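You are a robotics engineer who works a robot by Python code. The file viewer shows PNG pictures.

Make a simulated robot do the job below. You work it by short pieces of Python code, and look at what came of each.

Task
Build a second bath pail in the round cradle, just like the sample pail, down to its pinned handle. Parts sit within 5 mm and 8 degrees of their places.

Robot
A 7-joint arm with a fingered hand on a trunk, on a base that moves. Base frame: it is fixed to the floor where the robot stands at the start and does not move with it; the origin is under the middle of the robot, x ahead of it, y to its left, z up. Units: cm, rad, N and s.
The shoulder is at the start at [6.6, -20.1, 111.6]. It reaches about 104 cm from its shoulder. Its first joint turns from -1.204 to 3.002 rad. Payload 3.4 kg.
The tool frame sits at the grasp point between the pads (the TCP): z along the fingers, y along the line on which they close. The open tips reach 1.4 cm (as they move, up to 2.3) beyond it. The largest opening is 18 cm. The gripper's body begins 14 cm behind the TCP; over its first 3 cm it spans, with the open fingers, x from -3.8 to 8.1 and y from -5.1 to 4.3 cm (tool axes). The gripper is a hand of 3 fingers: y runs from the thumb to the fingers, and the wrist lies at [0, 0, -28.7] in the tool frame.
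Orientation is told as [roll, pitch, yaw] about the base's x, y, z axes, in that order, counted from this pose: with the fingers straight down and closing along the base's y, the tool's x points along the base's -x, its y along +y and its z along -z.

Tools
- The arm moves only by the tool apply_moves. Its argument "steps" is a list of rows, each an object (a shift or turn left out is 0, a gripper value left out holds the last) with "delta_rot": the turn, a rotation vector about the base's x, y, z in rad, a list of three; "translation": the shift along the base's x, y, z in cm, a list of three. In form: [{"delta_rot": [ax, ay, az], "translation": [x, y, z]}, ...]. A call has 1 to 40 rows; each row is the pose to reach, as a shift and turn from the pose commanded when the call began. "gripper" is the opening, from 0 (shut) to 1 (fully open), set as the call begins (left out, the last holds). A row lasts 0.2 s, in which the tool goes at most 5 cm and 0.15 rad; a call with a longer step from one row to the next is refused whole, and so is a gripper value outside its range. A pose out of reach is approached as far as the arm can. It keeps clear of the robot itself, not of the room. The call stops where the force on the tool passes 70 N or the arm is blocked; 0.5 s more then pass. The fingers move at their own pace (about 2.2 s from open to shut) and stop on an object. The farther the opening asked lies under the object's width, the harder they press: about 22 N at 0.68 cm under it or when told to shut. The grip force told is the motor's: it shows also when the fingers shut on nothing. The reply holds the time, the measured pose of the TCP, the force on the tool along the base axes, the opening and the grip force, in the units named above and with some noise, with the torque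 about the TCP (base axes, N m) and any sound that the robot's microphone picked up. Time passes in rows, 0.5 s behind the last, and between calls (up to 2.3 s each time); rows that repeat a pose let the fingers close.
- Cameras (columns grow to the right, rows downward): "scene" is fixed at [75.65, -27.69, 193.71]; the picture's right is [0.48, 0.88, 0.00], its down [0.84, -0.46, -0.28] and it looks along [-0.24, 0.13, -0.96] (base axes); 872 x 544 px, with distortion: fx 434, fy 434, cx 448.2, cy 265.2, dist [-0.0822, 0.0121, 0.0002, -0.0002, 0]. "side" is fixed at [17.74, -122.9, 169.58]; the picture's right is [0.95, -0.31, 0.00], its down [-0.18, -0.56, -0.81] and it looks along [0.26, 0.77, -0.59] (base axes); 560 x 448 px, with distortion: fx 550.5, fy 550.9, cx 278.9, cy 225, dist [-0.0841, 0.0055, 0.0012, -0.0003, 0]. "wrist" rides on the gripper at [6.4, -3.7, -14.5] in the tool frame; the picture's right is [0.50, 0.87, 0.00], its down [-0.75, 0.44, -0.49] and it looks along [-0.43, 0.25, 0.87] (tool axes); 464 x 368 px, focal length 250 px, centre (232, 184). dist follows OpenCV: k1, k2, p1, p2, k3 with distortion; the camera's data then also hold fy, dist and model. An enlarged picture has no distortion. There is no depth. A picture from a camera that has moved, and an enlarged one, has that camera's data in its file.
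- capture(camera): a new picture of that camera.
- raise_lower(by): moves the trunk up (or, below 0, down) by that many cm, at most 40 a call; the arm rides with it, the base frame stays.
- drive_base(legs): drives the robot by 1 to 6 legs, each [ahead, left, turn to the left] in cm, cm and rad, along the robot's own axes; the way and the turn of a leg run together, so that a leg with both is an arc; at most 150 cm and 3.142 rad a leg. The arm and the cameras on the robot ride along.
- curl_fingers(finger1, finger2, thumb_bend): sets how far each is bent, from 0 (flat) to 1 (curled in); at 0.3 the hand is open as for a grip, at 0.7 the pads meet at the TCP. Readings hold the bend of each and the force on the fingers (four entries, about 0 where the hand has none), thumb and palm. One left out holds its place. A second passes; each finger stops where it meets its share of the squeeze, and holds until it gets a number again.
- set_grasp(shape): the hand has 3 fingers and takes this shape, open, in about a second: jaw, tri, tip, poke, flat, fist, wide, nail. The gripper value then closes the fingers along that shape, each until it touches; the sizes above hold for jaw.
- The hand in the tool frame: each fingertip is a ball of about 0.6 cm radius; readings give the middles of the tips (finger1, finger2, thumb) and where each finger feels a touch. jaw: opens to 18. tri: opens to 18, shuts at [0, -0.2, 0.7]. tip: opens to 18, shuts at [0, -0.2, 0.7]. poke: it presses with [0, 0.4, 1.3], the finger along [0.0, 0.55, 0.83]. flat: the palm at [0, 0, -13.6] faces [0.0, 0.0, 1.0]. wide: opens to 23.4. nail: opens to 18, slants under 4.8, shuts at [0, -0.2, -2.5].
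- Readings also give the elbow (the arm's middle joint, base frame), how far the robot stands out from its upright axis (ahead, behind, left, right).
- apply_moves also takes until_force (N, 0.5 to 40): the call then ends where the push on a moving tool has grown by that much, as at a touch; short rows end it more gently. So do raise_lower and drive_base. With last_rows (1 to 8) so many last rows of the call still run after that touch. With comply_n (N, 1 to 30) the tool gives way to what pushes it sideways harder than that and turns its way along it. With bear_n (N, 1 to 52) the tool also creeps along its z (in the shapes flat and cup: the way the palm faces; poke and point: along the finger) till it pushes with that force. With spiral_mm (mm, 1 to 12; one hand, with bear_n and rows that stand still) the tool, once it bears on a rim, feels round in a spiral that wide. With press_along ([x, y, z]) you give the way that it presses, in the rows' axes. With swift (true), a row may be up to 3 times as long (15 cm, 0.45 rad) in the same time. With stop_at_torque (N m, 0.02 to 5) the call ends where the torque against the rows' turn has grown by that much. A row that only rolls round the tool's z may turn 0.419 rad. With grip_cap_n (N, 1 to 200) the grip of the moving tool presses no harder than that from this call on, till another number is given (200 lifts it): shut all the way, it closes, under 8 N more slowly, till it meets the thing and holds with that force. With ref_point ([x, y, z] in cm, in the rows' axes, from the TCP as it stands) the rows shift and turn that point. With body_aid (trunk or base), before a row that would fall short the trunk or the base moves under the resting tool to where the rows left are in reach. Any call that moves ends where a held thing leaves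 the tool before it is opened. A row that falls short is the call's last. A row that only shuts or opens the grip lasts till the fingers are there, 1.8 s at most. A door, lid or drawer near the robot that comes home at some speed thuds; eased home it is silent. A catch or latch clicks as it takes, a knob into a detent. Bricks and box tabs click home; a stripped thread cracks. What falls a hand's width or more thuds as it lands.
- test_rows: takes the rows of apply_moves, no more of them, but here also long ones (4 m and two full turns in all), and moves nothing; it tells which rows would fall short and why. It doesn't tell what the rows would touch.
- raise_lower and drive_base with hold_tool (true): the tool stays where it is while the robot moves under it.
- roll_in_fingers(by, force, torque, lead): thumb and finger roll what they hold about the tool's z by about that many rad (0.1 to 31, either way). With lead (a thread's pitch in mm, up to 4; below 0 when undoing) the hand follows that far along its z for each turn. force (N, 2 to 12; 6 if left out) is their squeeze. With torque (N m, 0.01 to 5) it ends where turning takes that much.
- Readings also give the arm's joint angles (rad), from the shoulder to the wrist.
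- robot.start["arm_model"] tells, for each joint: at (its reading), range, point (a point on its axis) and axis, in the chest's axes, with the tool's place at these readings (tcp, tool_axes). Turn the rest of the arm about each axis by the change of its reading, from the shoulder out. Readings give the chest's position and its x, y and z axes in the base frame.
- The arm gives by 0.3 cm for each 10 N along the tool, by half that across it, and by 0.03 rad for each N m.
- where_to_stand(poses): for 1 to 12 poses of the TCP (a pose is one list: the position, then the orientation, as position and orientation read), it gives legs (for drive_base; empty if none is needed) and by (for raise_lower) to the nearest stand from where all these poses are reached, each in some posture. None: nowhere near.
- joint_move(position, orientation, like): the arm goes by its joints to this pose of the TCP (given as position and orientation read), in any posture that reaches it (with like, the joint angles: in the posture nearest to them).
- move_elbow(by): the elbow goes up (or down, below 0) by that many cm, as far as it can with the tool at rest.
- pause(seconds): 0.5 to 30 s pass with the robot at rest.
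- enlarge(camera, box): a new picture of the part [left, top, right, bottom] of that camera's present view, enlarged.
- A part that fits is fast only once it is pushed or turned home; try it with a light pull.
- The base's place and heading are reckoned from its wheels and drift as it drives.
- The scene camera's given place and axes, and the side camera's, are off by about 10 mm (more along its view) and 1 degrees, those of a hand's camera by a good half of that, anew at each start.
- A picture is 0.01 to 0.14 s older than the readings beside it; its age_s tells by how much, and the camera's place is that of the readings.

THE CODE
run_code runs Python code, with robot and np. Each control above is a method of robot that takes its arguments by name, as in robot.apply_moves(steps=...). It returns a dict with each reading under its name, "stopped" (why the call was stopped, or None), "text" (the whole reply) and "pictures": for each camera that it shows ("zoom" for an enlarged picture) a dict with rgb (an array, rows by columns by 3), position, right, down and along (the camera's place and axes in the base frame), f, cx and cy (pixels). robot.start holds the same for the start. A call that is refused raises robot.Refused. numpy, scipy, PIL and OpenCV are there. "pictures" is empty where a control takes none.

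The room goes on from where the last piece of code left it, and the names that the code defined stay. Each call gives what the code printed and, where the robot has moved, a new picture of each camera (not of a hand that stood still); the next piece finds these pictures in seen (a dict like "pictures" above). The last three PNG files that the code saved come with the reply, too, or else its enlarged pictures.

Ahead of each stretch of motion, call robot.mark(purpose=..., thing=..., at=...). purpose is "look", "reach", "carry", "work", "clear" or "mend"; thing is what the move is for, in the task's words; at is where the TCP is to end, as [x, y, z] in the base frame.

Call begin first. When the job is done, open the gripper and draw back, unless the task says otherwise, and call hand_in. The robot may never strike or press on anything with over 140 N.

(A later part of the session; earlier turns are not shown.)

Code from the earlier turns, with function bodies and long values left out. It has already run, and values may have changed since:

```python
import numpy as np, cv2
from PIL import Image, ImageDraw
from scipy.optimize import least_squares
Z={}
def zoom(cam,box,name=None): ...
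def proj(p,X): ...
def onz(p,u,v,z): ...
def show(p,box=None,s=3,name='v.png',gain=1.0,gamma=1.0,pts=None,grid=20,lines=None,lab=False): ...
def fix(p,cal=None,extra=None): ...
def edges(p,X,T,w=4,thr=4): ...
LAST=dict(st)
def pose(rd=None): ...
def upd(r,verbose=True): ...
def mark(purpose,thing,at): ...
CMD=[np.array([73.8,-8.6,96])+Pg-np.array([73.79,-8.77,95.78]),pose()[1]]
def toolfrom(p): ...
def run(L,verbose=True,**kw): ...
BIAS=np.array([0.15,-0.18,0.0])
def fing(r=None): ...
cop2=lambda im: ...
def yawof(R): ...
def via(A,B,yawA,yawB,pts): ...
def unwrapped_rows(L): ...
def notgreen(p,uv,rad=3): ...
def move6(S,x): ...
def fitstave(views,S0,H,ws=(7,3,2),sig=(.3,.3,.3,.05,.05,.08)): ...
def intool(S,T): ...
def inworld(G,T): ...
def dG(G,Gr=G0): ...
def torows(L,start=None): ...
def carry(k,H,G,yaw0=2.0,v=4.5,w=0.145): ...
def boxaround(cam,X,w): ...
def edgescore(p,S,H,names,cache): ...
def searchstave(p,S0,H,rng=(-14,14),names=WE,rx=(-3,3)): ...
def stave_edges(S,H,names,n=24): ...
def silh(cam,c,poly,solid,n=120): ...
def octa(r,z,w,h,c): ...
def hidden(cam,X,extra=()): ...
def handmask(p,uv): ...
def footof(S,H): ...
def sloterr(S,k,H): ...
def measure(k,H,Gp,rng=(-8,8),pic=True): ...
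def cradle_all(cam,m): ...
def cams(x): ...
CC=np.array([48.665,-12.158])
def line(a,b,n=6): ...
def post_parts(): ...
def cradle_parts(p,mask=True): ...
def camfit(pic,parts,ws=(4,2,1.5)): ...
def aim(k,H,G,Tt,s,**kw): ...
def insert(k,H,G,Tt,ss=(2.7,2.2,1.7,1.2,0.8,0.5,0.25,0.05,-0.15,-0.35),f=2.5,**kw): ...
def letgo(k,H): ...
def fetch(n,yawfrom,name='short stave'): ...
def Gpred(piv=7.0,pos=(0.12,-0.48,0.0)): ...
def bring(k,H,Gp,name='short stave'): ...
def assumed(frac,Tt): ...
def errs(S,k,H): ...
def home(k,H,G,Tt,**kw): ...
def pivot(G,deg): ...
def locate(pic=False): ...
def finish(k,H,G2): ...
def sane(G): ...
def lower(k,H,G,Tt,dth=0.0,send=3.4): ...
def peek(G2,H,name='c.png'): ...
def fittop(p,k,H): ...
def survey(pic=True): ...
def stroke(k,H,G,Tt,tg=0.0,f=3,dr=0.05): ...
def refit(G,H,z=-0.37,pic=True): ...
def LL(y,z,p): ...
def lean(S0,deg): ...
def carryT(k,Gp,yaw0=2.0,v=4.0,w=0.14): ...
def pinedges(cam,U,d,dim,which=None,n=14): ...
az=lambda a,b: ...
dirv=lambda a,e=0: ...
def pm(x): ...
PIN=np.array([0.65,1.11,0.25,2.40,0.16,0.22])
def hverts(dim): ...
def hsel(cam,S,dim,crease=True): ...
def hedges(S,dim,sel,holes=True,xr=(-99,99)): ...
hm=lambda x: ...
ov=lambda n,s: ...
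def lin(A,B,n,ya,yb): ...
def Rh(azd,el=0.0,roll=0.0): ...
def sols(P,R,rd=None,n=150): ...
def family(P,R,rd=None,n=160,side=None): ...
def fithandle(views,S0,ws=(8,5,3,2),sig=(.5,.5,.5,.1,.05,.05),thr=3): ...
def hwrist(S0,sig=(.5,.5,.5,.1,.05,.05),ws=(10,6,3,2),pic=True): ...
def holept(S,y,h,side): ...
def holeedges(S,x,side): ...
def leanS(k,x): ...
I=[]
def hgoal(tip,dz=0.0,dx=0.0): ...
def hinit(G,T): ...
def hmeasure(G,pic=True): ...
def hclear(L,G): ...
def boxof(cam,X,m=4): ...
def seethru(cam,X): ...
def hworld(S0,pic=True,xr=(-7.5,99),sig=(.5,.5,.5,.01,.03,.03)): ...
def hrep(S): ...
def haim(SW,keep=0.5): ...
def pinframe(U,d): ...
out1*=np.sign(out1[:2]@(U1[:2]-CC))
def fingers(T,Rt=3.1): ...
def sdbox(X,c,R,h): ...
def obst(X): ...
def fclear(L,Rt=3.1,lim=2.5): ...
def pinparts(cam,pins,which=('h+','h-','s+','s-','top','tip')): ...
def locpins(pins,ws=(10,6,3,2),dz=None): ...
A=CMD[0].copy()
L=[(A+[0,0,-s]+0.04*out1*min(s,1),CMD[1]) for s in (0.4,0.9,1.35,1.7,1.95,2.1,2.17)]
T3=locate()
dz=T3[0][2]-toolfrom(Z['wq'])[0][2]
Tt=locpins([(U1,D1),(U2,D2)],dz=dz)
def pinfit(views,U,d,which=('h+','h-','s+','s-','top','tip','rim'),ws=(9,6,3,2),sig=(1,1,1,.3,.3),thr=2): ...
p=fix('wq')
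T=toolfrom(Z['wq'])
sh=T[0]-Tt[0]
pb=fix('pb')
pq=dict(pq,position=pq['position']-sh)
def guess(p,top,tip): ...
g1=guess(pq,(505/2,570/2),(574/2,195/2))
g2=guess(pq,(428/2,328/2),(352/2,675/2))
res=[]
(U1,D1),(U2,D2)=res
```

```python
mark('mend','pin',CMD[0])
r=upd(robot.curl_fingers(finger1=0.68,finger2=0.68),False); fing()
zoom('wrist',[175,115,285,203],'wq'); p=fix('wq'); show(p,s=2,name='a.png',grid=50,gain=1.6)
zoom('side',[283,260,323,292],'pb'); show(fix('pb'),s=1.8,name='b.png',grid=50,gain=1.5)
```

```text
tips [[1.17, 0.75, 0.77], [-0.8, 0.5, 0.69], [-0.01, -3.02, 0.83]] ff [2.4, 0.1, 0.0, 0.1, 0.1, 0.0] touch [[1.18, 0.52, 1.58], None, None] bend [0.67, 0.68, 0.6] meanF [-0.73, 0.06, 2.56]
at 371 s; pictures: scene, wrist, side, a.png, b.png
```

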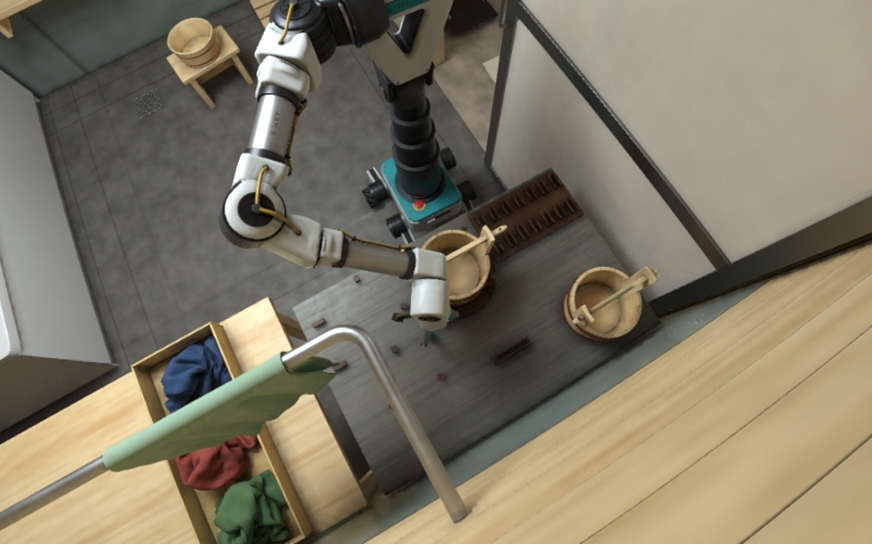

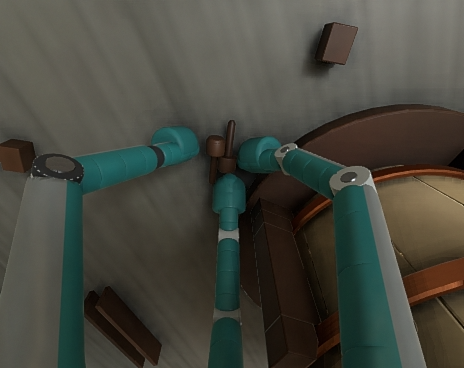

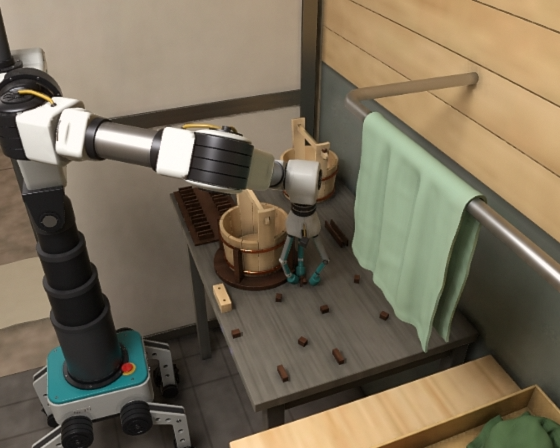

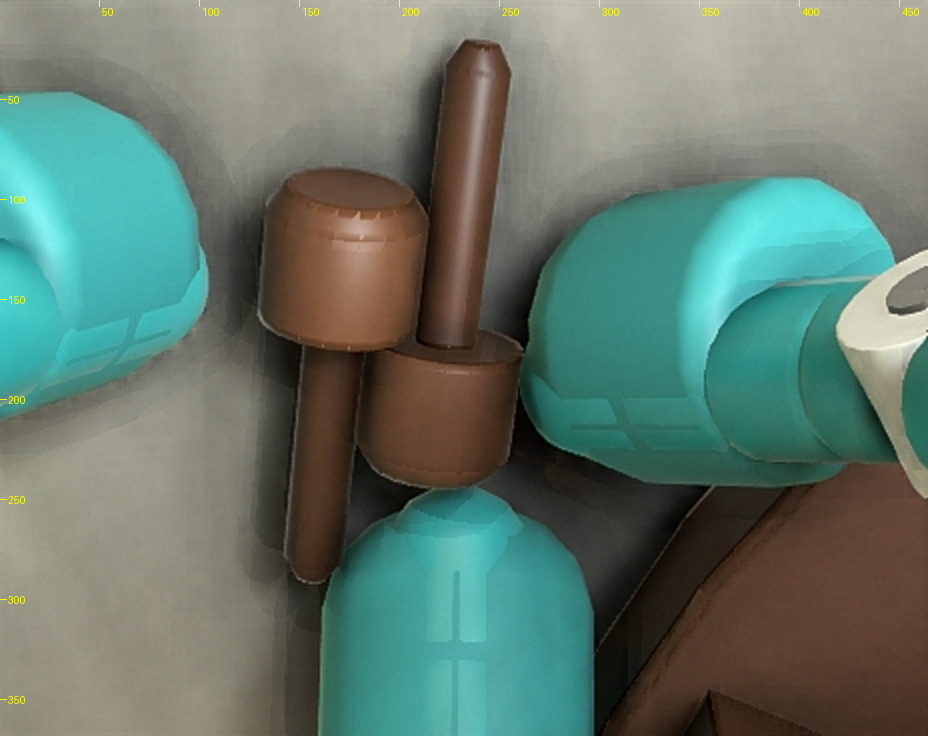

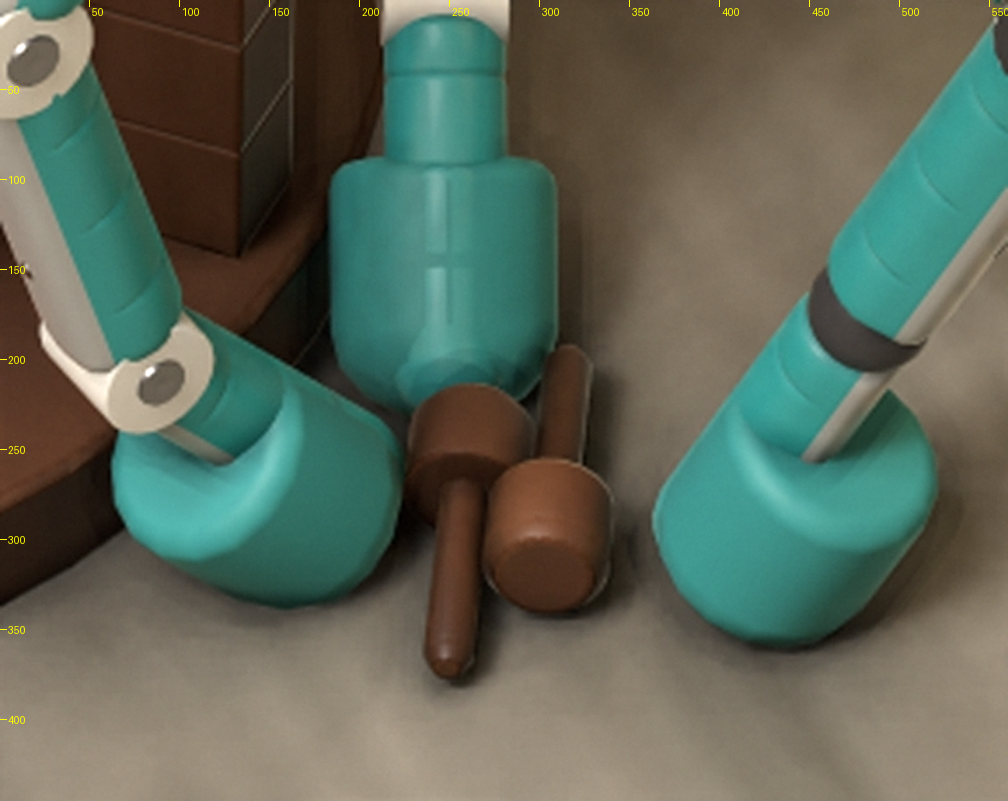

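```python
def both(I,name='a.png'):
    h=min(i.height for i in I); Image.fromarray(np.hstack([np.array(i)[:h] for i in I])).save(name)
def wcam(T3):
    "the wrist zoom with the true tool pose"
    p=fix('wq'); T=toolfrom(Z['wq']); Rr=T3[1]@T[1].T; q=dict(p); q['position']=T3[0]+Rr@(p['position']-T[0])
    for k in ('right','down','along'): q[k]=Rr@p[k]
    return q
def pinsnow(gs,T3,side=True,which=('h+','h-','s+','s-','tip','rim','top')):
    pq=wcam(T3); V=[pq]+([fix('pb')] if side else []); res=[]
    for g in gs:
        U,d,e,n=pinfit(V,*(guess(pq,*g) if len(g[0])==2 else g),which=which,sig=(1,1,.02,.3,.01),ws=(7,4,2)); res.append((U,d)); dt=T3[1].T@d
        print(U,'az %.1f'%np.degrees(np.arctan2(d[1],d[0])),'fit %.2f/%d'%(e,n),'tool',T3[1].T@(U-T3[0]),'%.1f'%np.degrees(np.arctan2(dt[1],dt[0])),'r head %.2f'%np.linalg.norm((U-.55*d)[:2]-CC))
    both([show(p,s=s,name=None,grid=0,gain=1.6,lines=[proj(p,X) for X,_ in pinparts(p['position'],res,None)]) for p,s in zip(V,(2,1.6))])
    return res
def balls(U,d,T3,rd=None):
    Rp=np.c_[d,np.cross([0,0,-1.],d),[0,0,1.]]
    for nm,t in zip(('f1','f2','th'),(rd or LAST)['fingertips']):
        t=np.array(t); c=t+0.17*np.r_[t[:2],0]/np.linalg.norm(t[:2]); print('  ',nm,(Rp.T@(T3[0]+T3[1]@c-U)).round(2),end='')
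    print()
Tt=locate(); (U1,D1),(U2,D2)=pinsnow([((219,225),(241,22)),((170,95),(157,288))],Tt); balls(U1,D1,Tt)
```

```text
true-cmd [-0.082  0.031  0.166] [ 0.15  0.2  -0.07] cam 0.21/60
[ 57.311 -23.468  76.633] az -114.7 fit 0.46/114 tool [ 0.845 -0.587  0.932] -23.5 r head 13.99
[ 58.113 -23.873  76.641] az 64.6 fit 0.27/160 tool [ 0.517 -1.423  0.92 ] 157.1 r head 15.30
   f1 [-0.14  1.5   0.17]   f2 [-2.11  0.36  0.25]   th [ 0.25 -2.73  0.09]
at 371 s; pictures: a.png
```

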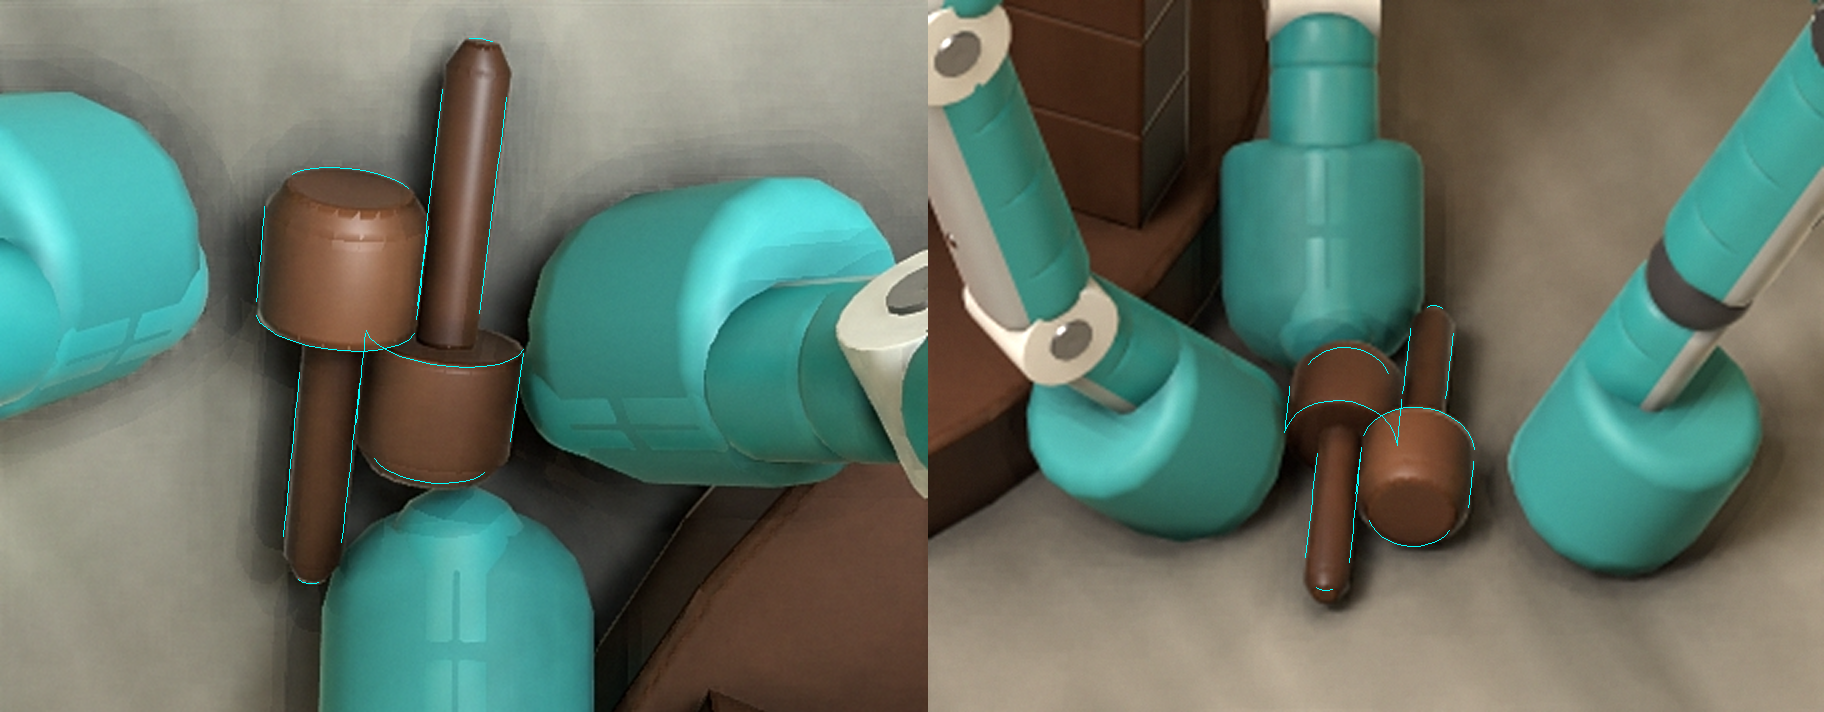

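```python
r=upd(robot.curl_fingers(finger1=0.655,finger2=0.622),False); fing()
dt=Tt[1]@np.array([1.05,-0.50,0]); dt[2]=0; A=CMD[0].copy(); up=np.array([0,0,0.10])
mark('mend','pin',A+dt+up)
r=run([(A+up+dt*f,CMD[1]) for f in (0.1,0.35,0.65,0.9,1.0,1.0)],grip_cap_n=12); fing()
def look(gs,side=True):
    zoom('wrist',[175,115,285,203],'wq')
    if side: zoom('side',boxof('side',[U1+[3.2,0,1.5],U1-[3.2,0,1.5]],2),'pb')
    T=locate(); res=pinsnow(gs,T,side); balls(*res[0],T); return T,res
Tt,((U1,D1),(U2,D2))=look([(U1,D1),(U2,D2)])
```

```text
tips [[1.17, 0.75, 0.77], [-2.09, 1.19, 0.79], [-0.01, -3.02, 0.83]] ff [1.1, 1.0, 0.0, 0.0, 0.0, 0.0] touch [[1.17, 0.45, 1.49], [-2.19, 1.11, 1.48], None] bend [0.67, 0.62, 0.6] meanF [-0.45, -0.47, 2.31]
t 373.7 P [ 57.36 -22.36  77.41] O [ 0.4   0.06 41.71] F [0.3, 0.0, -0.7] M [0.01, -0.02, -0.01] w 2.6 ff 0.1 stop stopped in row 3: the held thing left the tool; the commanded pose is now the measured one
   err [-0.104  0.01  -0.036] [ 0.26  0.31 -0.14]
   tips [[1.48, 0.82, 0.71], [-2.25, 1.36, 0.8], [-0.01, -3.02, 0.83]] ff [0.1, 0.0, 0.1, 0.1, 0.0, 0.1] touch None bend [0.65, 0.62, 0.6] meanF None
   true-cmd [ 0.027 -0.067  0.055] [ 0.21  0.23 -0.07] cam 0.27/61
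[ 57.366 -23.487  76.654] az -114.7 fit 0.56/117 tool [ 0.785 -0.469  0.844] -23.5 r head 14.04
[ 58.105 -23.878  76.637] az 64.9 fit 0.51/137 tool [ 0.494 -1.253  0.857] 156.9 r head 15.30
   f1 [0.22 1.59 0.14]   f2 [-3.68  0.49  0.05]   th [ 0.36 -2.81 -0.  ]
at 374 s; pictures: scene, wrist, side, a.png
```

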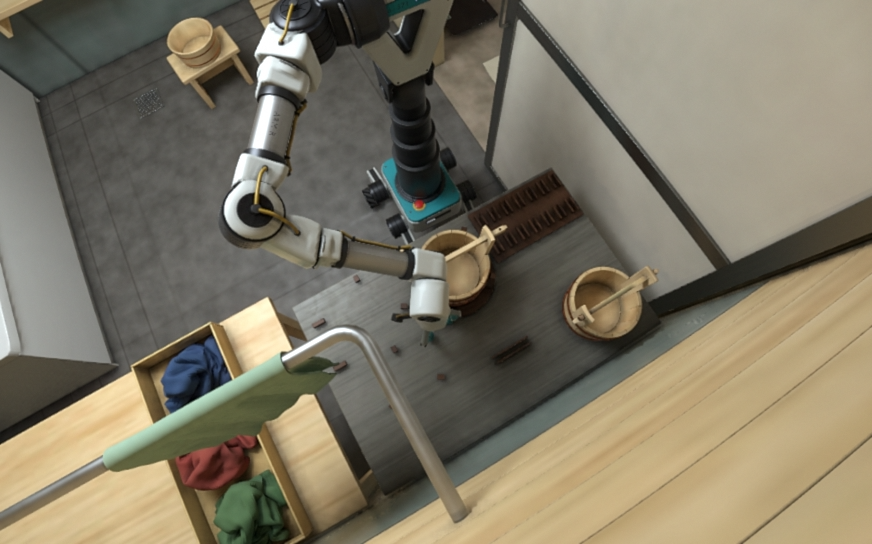

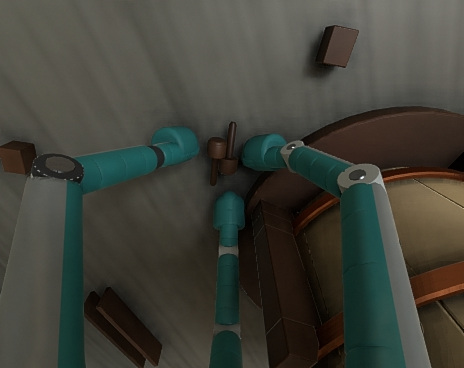

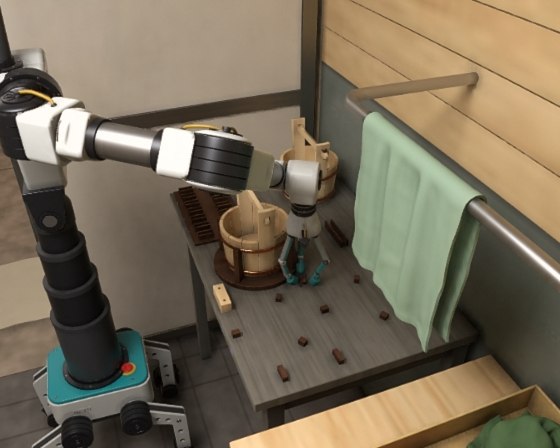

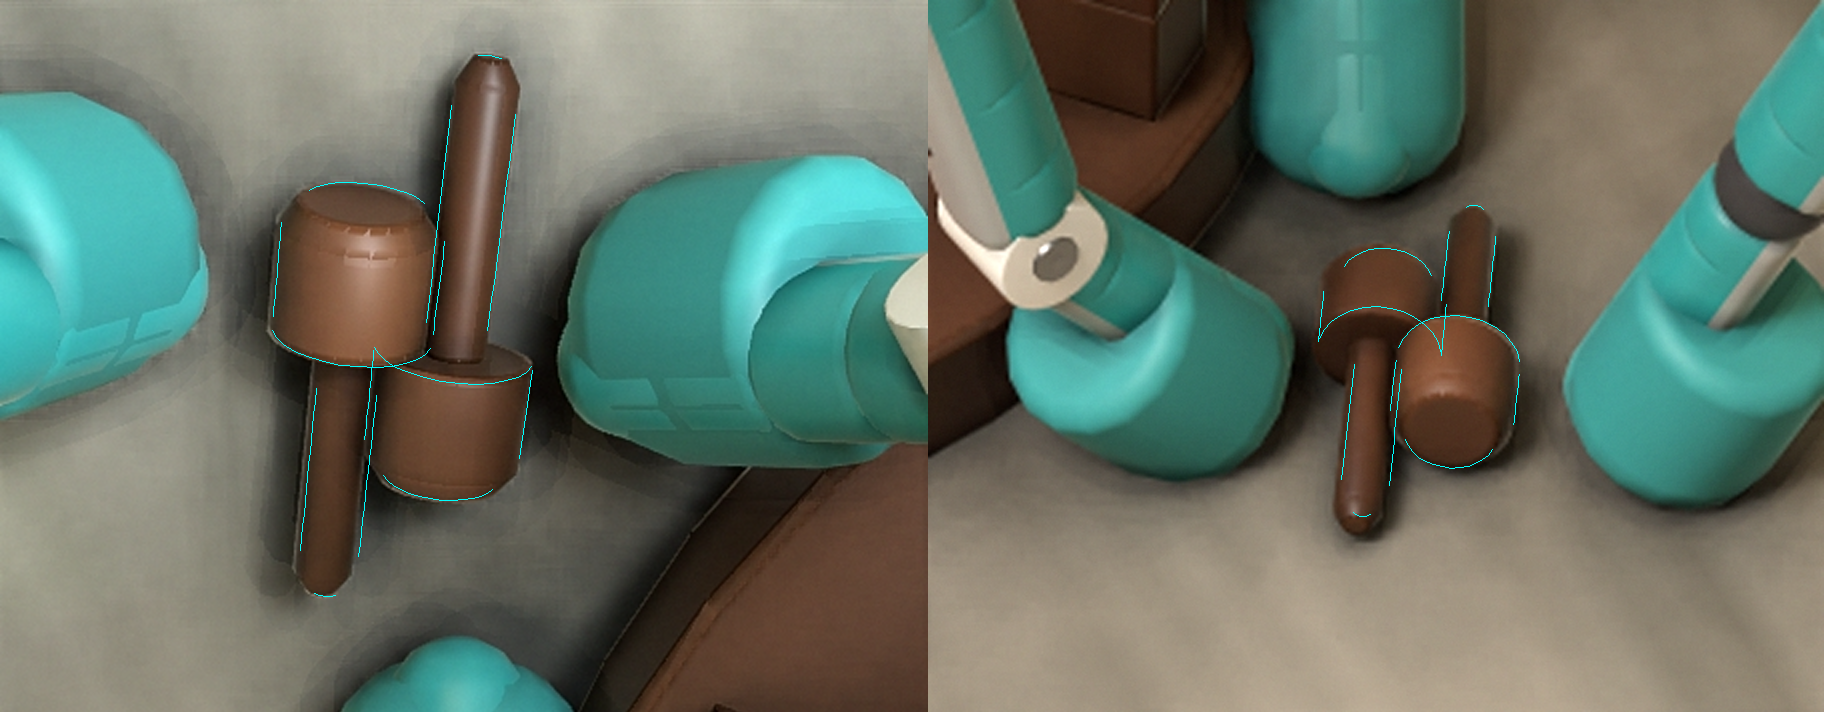

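```python
CMD[:]=[pose()[0]+BIAS,pose()[1]]
def relpins(gs,z=0.87,which=('h+','h-','s+','s-','tip','rim','top')):
    "pins on the table as the hand camera alone sees them, their axes z beyond the TCP"
    zoom('wrist',[175,105,285,203],'wq'); T=toolfrom(Z['wq']); T=(np.r_[T[0][:2],76.645+z],T[1]); res=pinsnow(gs,T,False,which); balls(*res[0],T); return T,res
Tt,((U1,D1),(U2,D2))=relpins([(U1,D1),(U2,D2)])
u=Tt[1].T@(U1-Tt[0]); dt=Tt[1]@np.r_[u[:2]-[-0.2,-0.02],0]; dt[2]=0; print(dt); A=CMD[0].copy(); up=np.array([0,0,0.03])
r=run([(A+up+dt*f,CMD[1]) for f in (0.15,0.45,0.75,0.93,1.0,1.0)],grip_cap_n=12); fing()
Tt,((U1,D1),(U2,D2))=relpins([(U1,D1),(U2,D2)],z=0.87+LAST['position'][2]-77.41)
```

```text
[ 57.359 -23.407  76.657] az -114.9 fit 0.36/74 tool [ 0.79  -0.469  0.854] -23.4 r head 13.97
[ 58.153 -23.81   76.629] az 64.5 fit 0.25/87 tool [ 0.466 -1.299  0.876] 157.1 r head 15.27
   f1 [0.22 1.59 0.15]   f2 [-3.69  0.49  0.07]   th [ 0.35 -2.81  0.  ]
[-0.441 -0.994  0.   ]
t 375.0 P [ 56.89 -23.28  77.61] O [ 0.4   0.06 41.71] F [-0.1, 0.7, 0.6] M [0.0, -0.01, 0.02] w 2.62 ff 0.1 stop None
   err [-0.029  0.074  0.17 ] [0. 0. 0.]
   tips [[1.48, 0.82, 0.71], [-2.25, 1.36, 0.8], [-0.01, -3.02, 0.83]] ff [0.0, 0.0, 0.1, 0.0, 0.1, 0.0] touch None bend [0.65, 0.62, 0.6] meanF None
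[ 57.282 -23.409  76.66 ] az -115.1 fit 0.28/71 tool [-0.262 -0.021  1.055] -23.1 r head 13.93
[ 58.057 -23.854  76.635] az 64.6 fit 0.24/89 tool [-0.543 -0.87   1.076] 157.2 r head 15.25
   f1 [1.37 1.59 0.35]   f2 [-2.54  0.51  0.27]   th [ 1.47 -2.82  0.21]
at 375 s; pictures: scene, wrist, side, a.png
```

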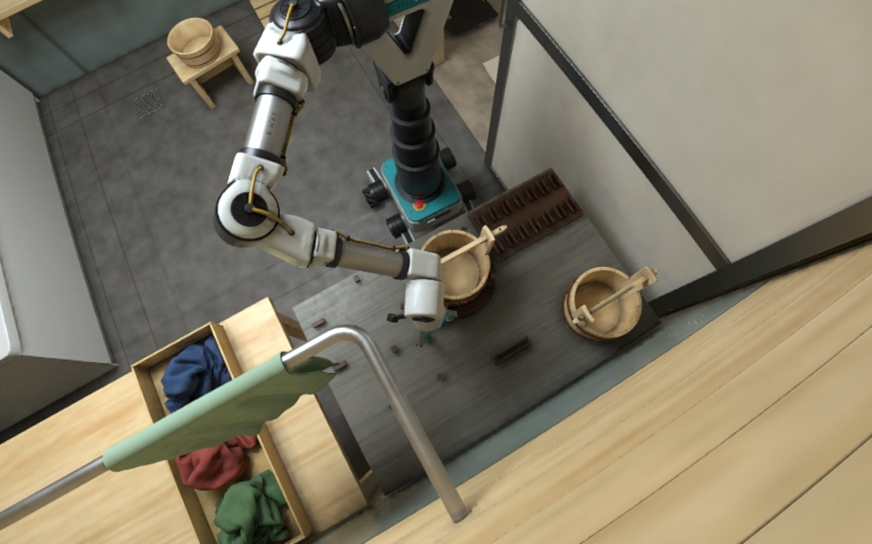

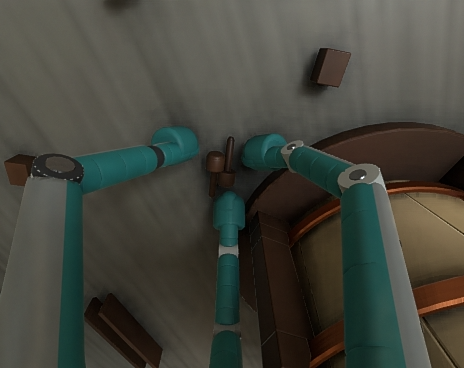

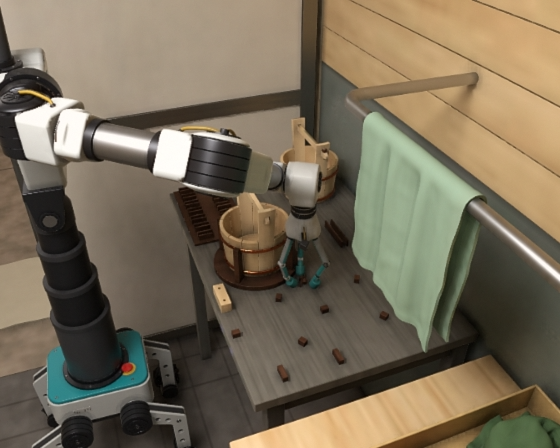

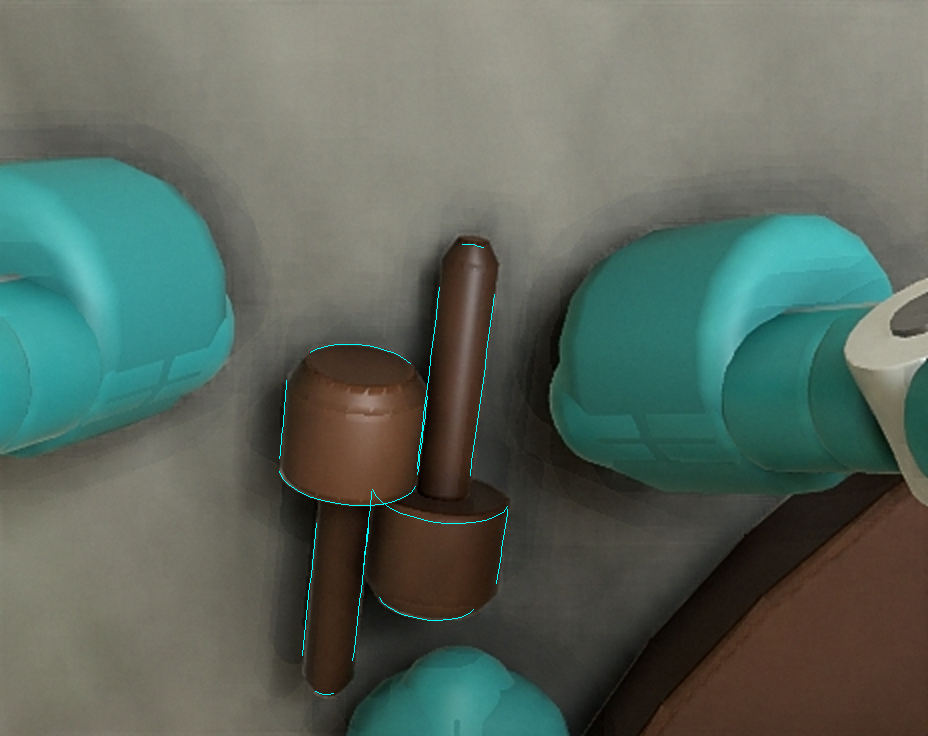

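```python
r=upd(robot.curl_fingers(finger1=0.693,finger2=0.636),False); fing()
A=CMD[0].copy(); r=run([(A+[0,0,-0.06],CMD[1]),(A+[0,0,-0.11],CMD[1])]); fing()
Tt,((U1,D1),(U2,D2))=relpins([(U1,D1),(U2,D2)],z=0.87+LAST['position'][2]-77.41)
zoom('side',boxof('side',[U1+[3.2,0,1.5],U1-[3.2,0,1.5]],2),'pb'); show(fix('pb'),s=1.8,name='b.png',grid=0,gain=1.5)
```

```text
tips [[0.87, 0.41, 0.74], [-1.85, 1.14, 0.77], [-0.01, -3.02, 0.83]] ff [0.1, 0.1, 0.1, 0.0, 0.0, 0.0] touch None bend [0.69, 0.63, 0.6] meanF [0.08, -0.1, 0.19]
t 376.6 P [ 56.84 -23.4   77.49] O [ 0.4   0.06 41.65] F [-0.4, -0.5, 1.2] M [0.03, 0.0, 0.01] w 2.04 ff 0.7 stop None
   err [-0.079 -0.046  0.16 ] [ 0.    0.   -0.06]
   tips [[0.87, 0.41, 0.74], [-1.85, 1.14, 0.77], [-0.09, -2.97, 0.7]] ff [0.0, 0.4, 0.0, 0.1, 0.4, 0.0] touch [None, [-2.06, 0.91, 1.56], [0.0, -3.27, 1.5]] bend [0.69, 0.63, 0.6] meanF None
[ 57.303 -23.433  76.658] az -115.2 fit 0.45/69 tool [-0.242 -0.126  0.936] -23.1 r head 13.96
[ 58.117 -23.8    76.638] az 64.6 fit 0.24/87 tool [-0.606 -0.942  0.951] 157.1 r head 15.24
   f1 [0.92 1.06 0.2 ]   f2 [-2.15  0.56  0.17]   th [ 1.31 -2.71  0.22]
at 377 s; pictures: scene, wrist, side, a.png, b.png
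```

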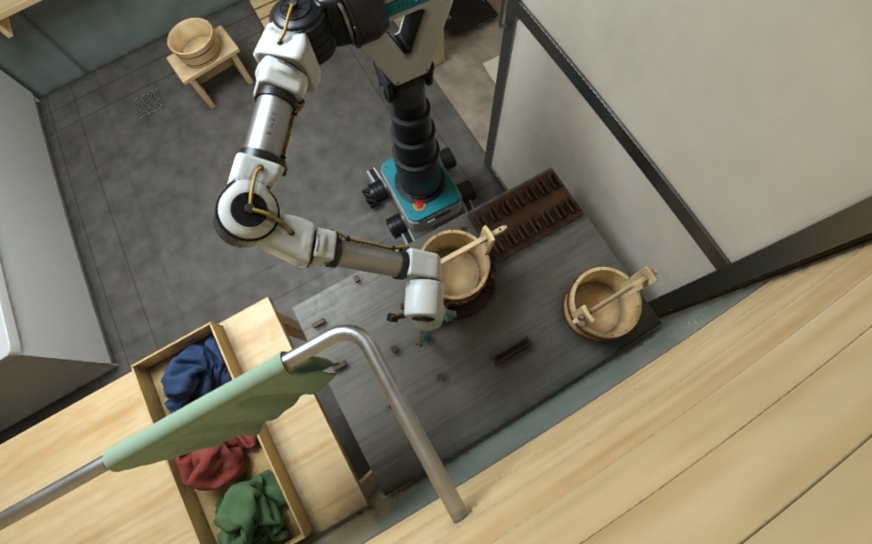

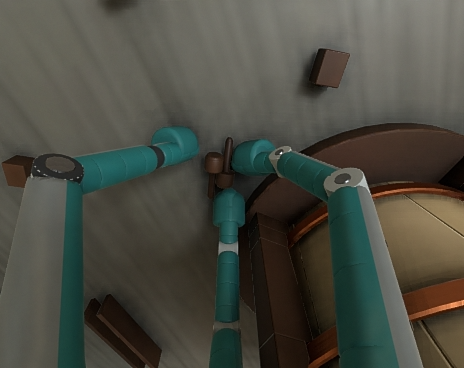

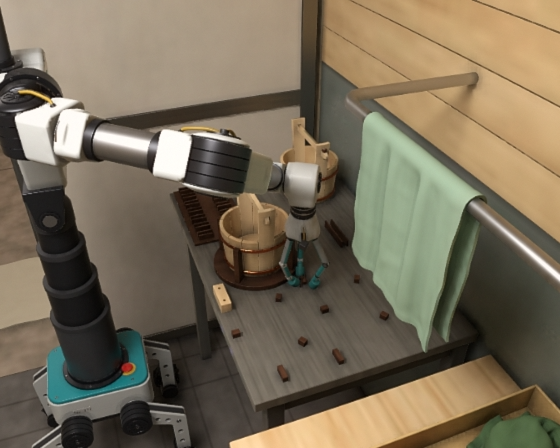

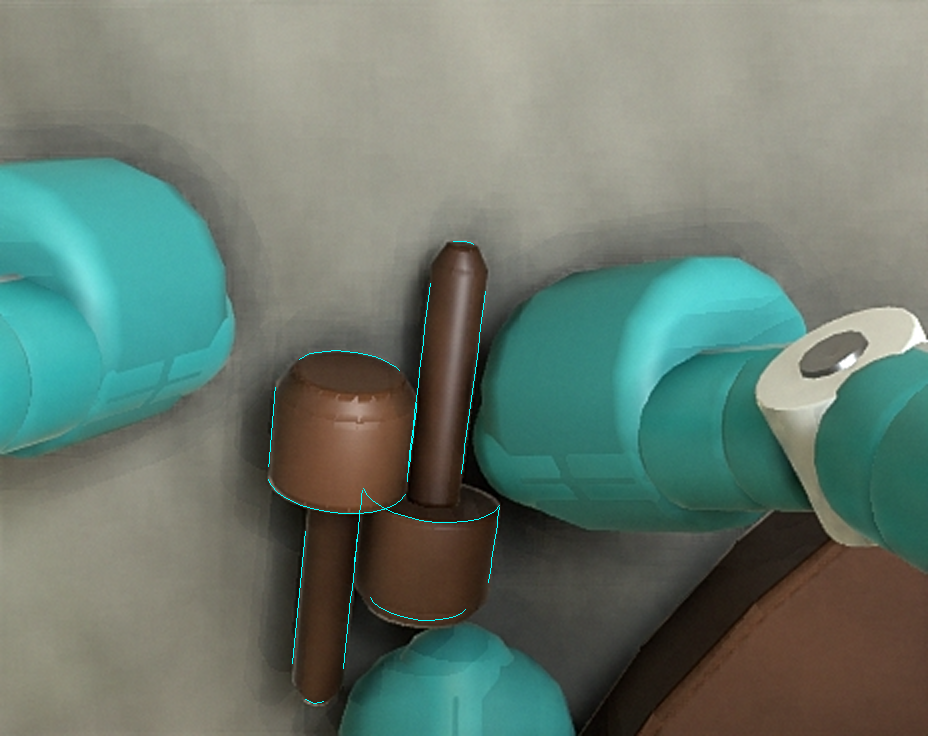

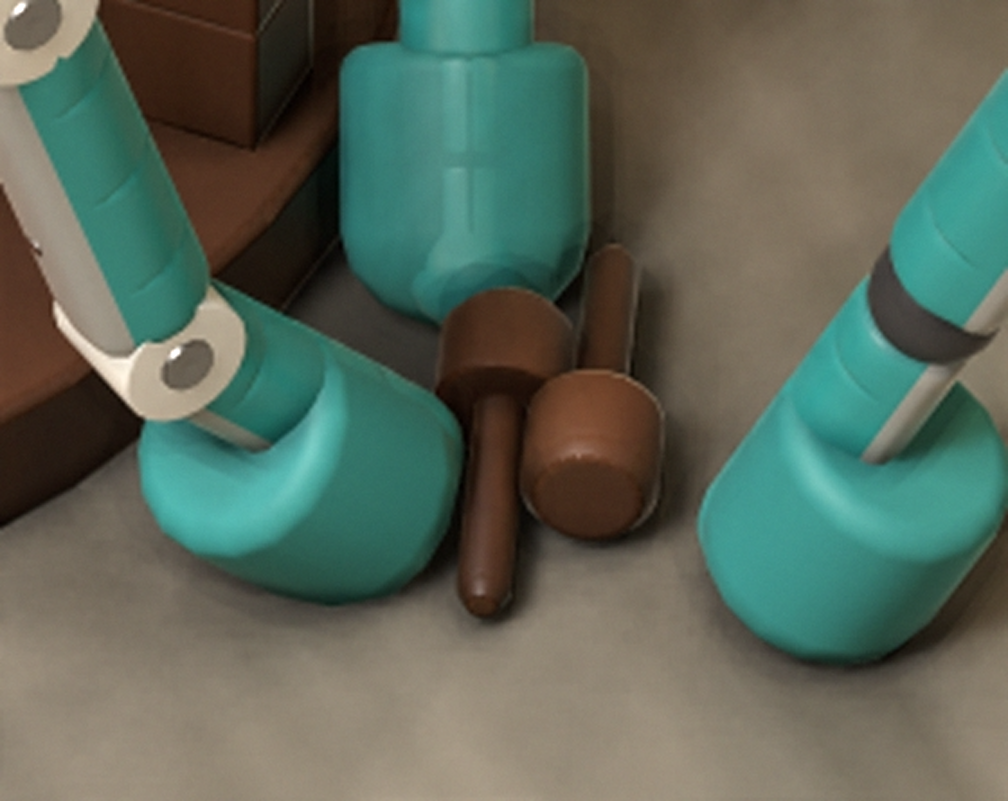

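```python
r=upd(robot.curl_fingers(finger1=0.70,finger2=0.675),False); fing()
zoom('wrist',[175,105,285,203],'wq'); show(fix('wq'),s=2,name='a.png',grid=50,gain=1.6)
zoom('side',boxof('side',[U1+[3.2,0,1.5],U1-[3.2,0,1.5]],2),'pb'); show(fix('pb'),s=1.8,name='b.png',grid=0,gain=1.5)
```

```text
tips [[0.55, 0.3, 0.69], [-1.66, 0.88, 0.83], [-0.05, -2.96, 0.7]] ff [0.4, 3.2, 0.0, 0.0, 0.0, 0.0] touch [None, [-1.58, 0.83, 1.51], None] bend [0.7, 0.65, 0.6] meanF [0.26, 0.58, 2.38]
at 378 s; pictures: scene, wrist, side, a.png, b.png
```

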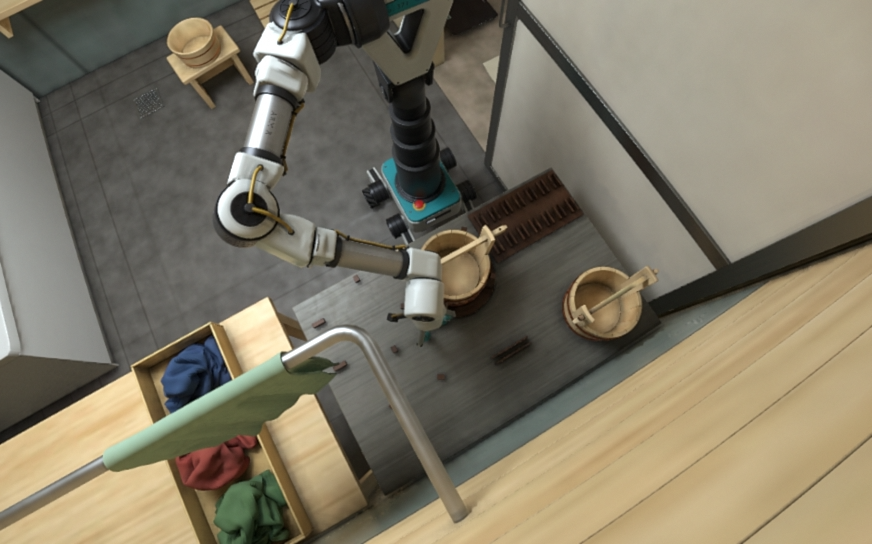

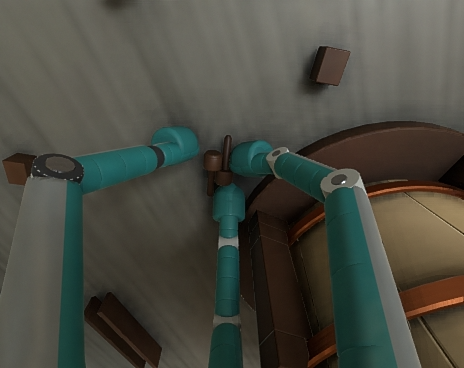

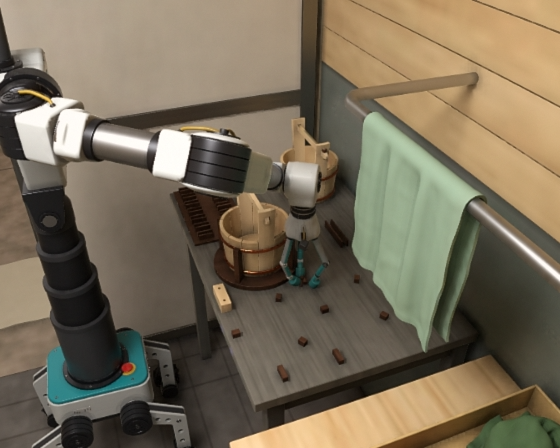

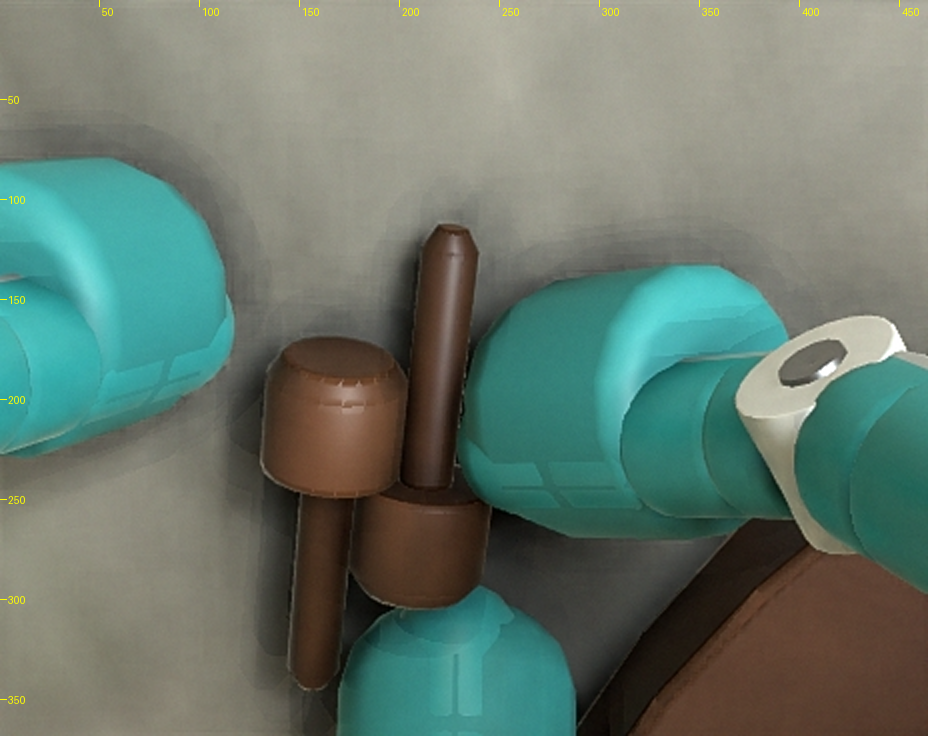

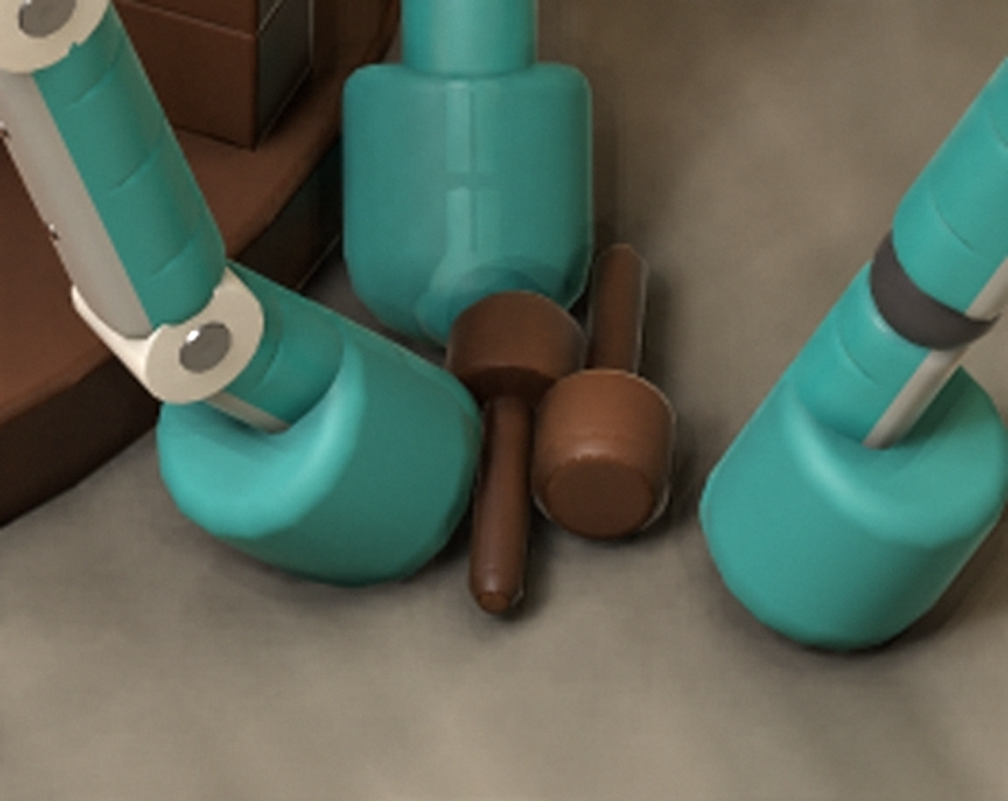

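```python
A=CMD[0].copy(); r=run([(A+[0,0,0.06],CMD[1]),(A+[0,0,0.12],CMD[1]),(A+[0,0,0.12],CMD[1])]); fing()
if r['stopped'] and 'measured one' in r['stopped']: CMD[:]=[pose()[0]+BIAS,pose()[1]]
zoom('wrist',[175,105,285,203],'wq'); show(fix('wq'),s=2,name='a.png',grid=50,gain=1.6)
zoom('side',boxof('side',[U1+[3.2,0,1.5],U1-[3.2,0,1.5]],2),'pb'); show(fix('pb'),s=1.8,name='b.png',grid=0,gain=1.5)
```

```text
t 378.4 P [ 56.95 -23.16  77.55] O [ 0.29 -0.11 41.65] F [-0.4, 0.9, 1.6] M [0.0, 0.02, 0.01] w 1.93 ff 0.7 stop None
   err [0.031 0.194 0.1  ] [ 0.03 -0.2  -0.06]
   tips [[0.55, 0.3, 0.69], [-1.51, 0.93, 0.85], [-0.05, -2.96, 0.7]] ff [0.1, 1.3, 0.0, 0.0, 0.1, 0.0] touch [None, [-1.46, 0.71, 1.57], None] bend [0.7, 0.65, 0.6] meanF None
at 379 s; pictures: scene, wrist, side, a.png, b.png
```

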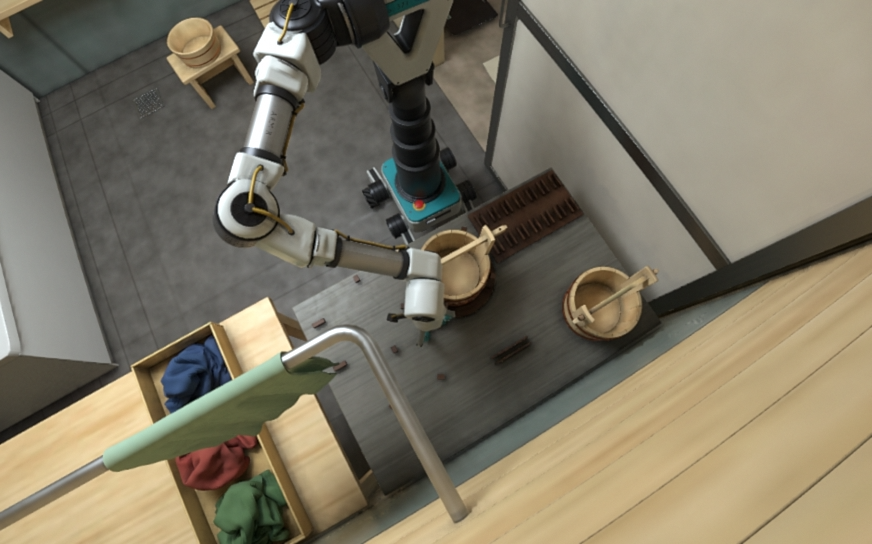

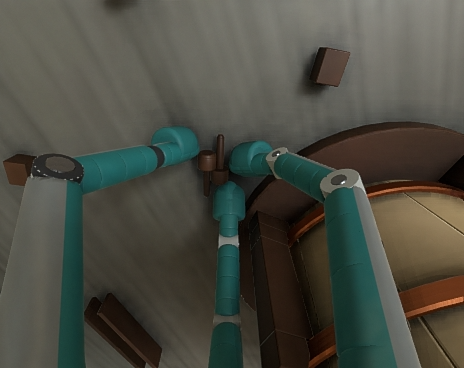

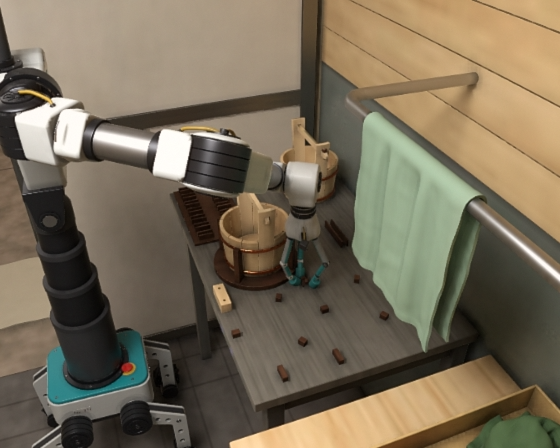

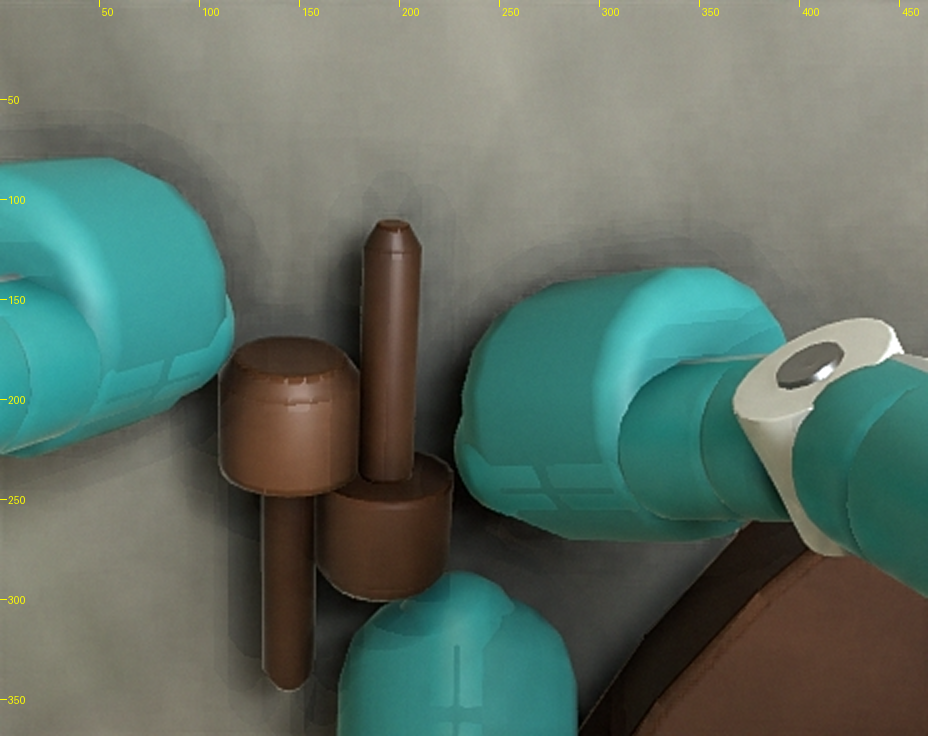

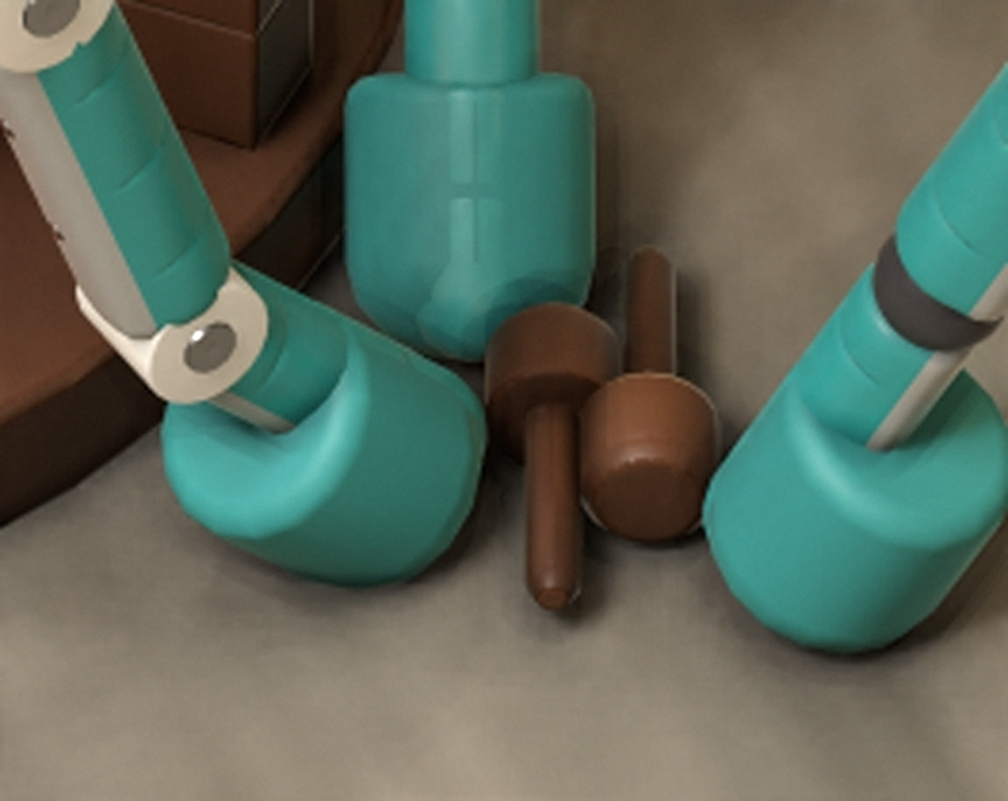

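```python
zs=lambda:0.90+LAST['position'][2]-77.49
Tt,((U1,D1),(U2,D2))=relpins([((191,280),(196,112)),((144,183),(144,342))],z=zs())
print(U1,U2,Tt[0],CMD[0],pose()[0]+BIAS)
zoom('side',[283,260,323,292],'pb'); pb=fix('pb')
for U,d in ((U1,D1),(U2,D2)):
    U_,d_,e,n=pinfit([pb],U,d,sig=(1,1,.005,.3,.005),ws=(7,4,2)); print(U_,np.degrees(np.arctan2(d_[1],d_[0])),e,n)
```

```text
[ 57.605 -23.696  76.653] az -111.1 fit 0.27/80 tool [-0.29  -0.611  0.949] -27.1 r head 14.32
[ 58.446 -24.008  76.635] az 69.0 fit 0.25/84 tool [-0.709 -1.404  0.962] 152.8 r head 15.64
   f1 [0.43 1.33 0.26]   f2 [-1.96  0.83  0.11]   th [ 1.36 -2.14  0.23]
[ 57.605 -23.696  76.653] [ 58.446 -24.008  76.635] [ 56.985 -23.438  77.605] [ 57.069 -23.534  77.45 ] [ 57.1  -23.34  77.55]
[ 57.674 -23.761  76.653] -109.85322555825898 0.5013231190641801 51
[ 58.558 -24.074  76.635] 68.67431098618292 0.25610567732409295 67
at 379 s; pictures: a.png
```

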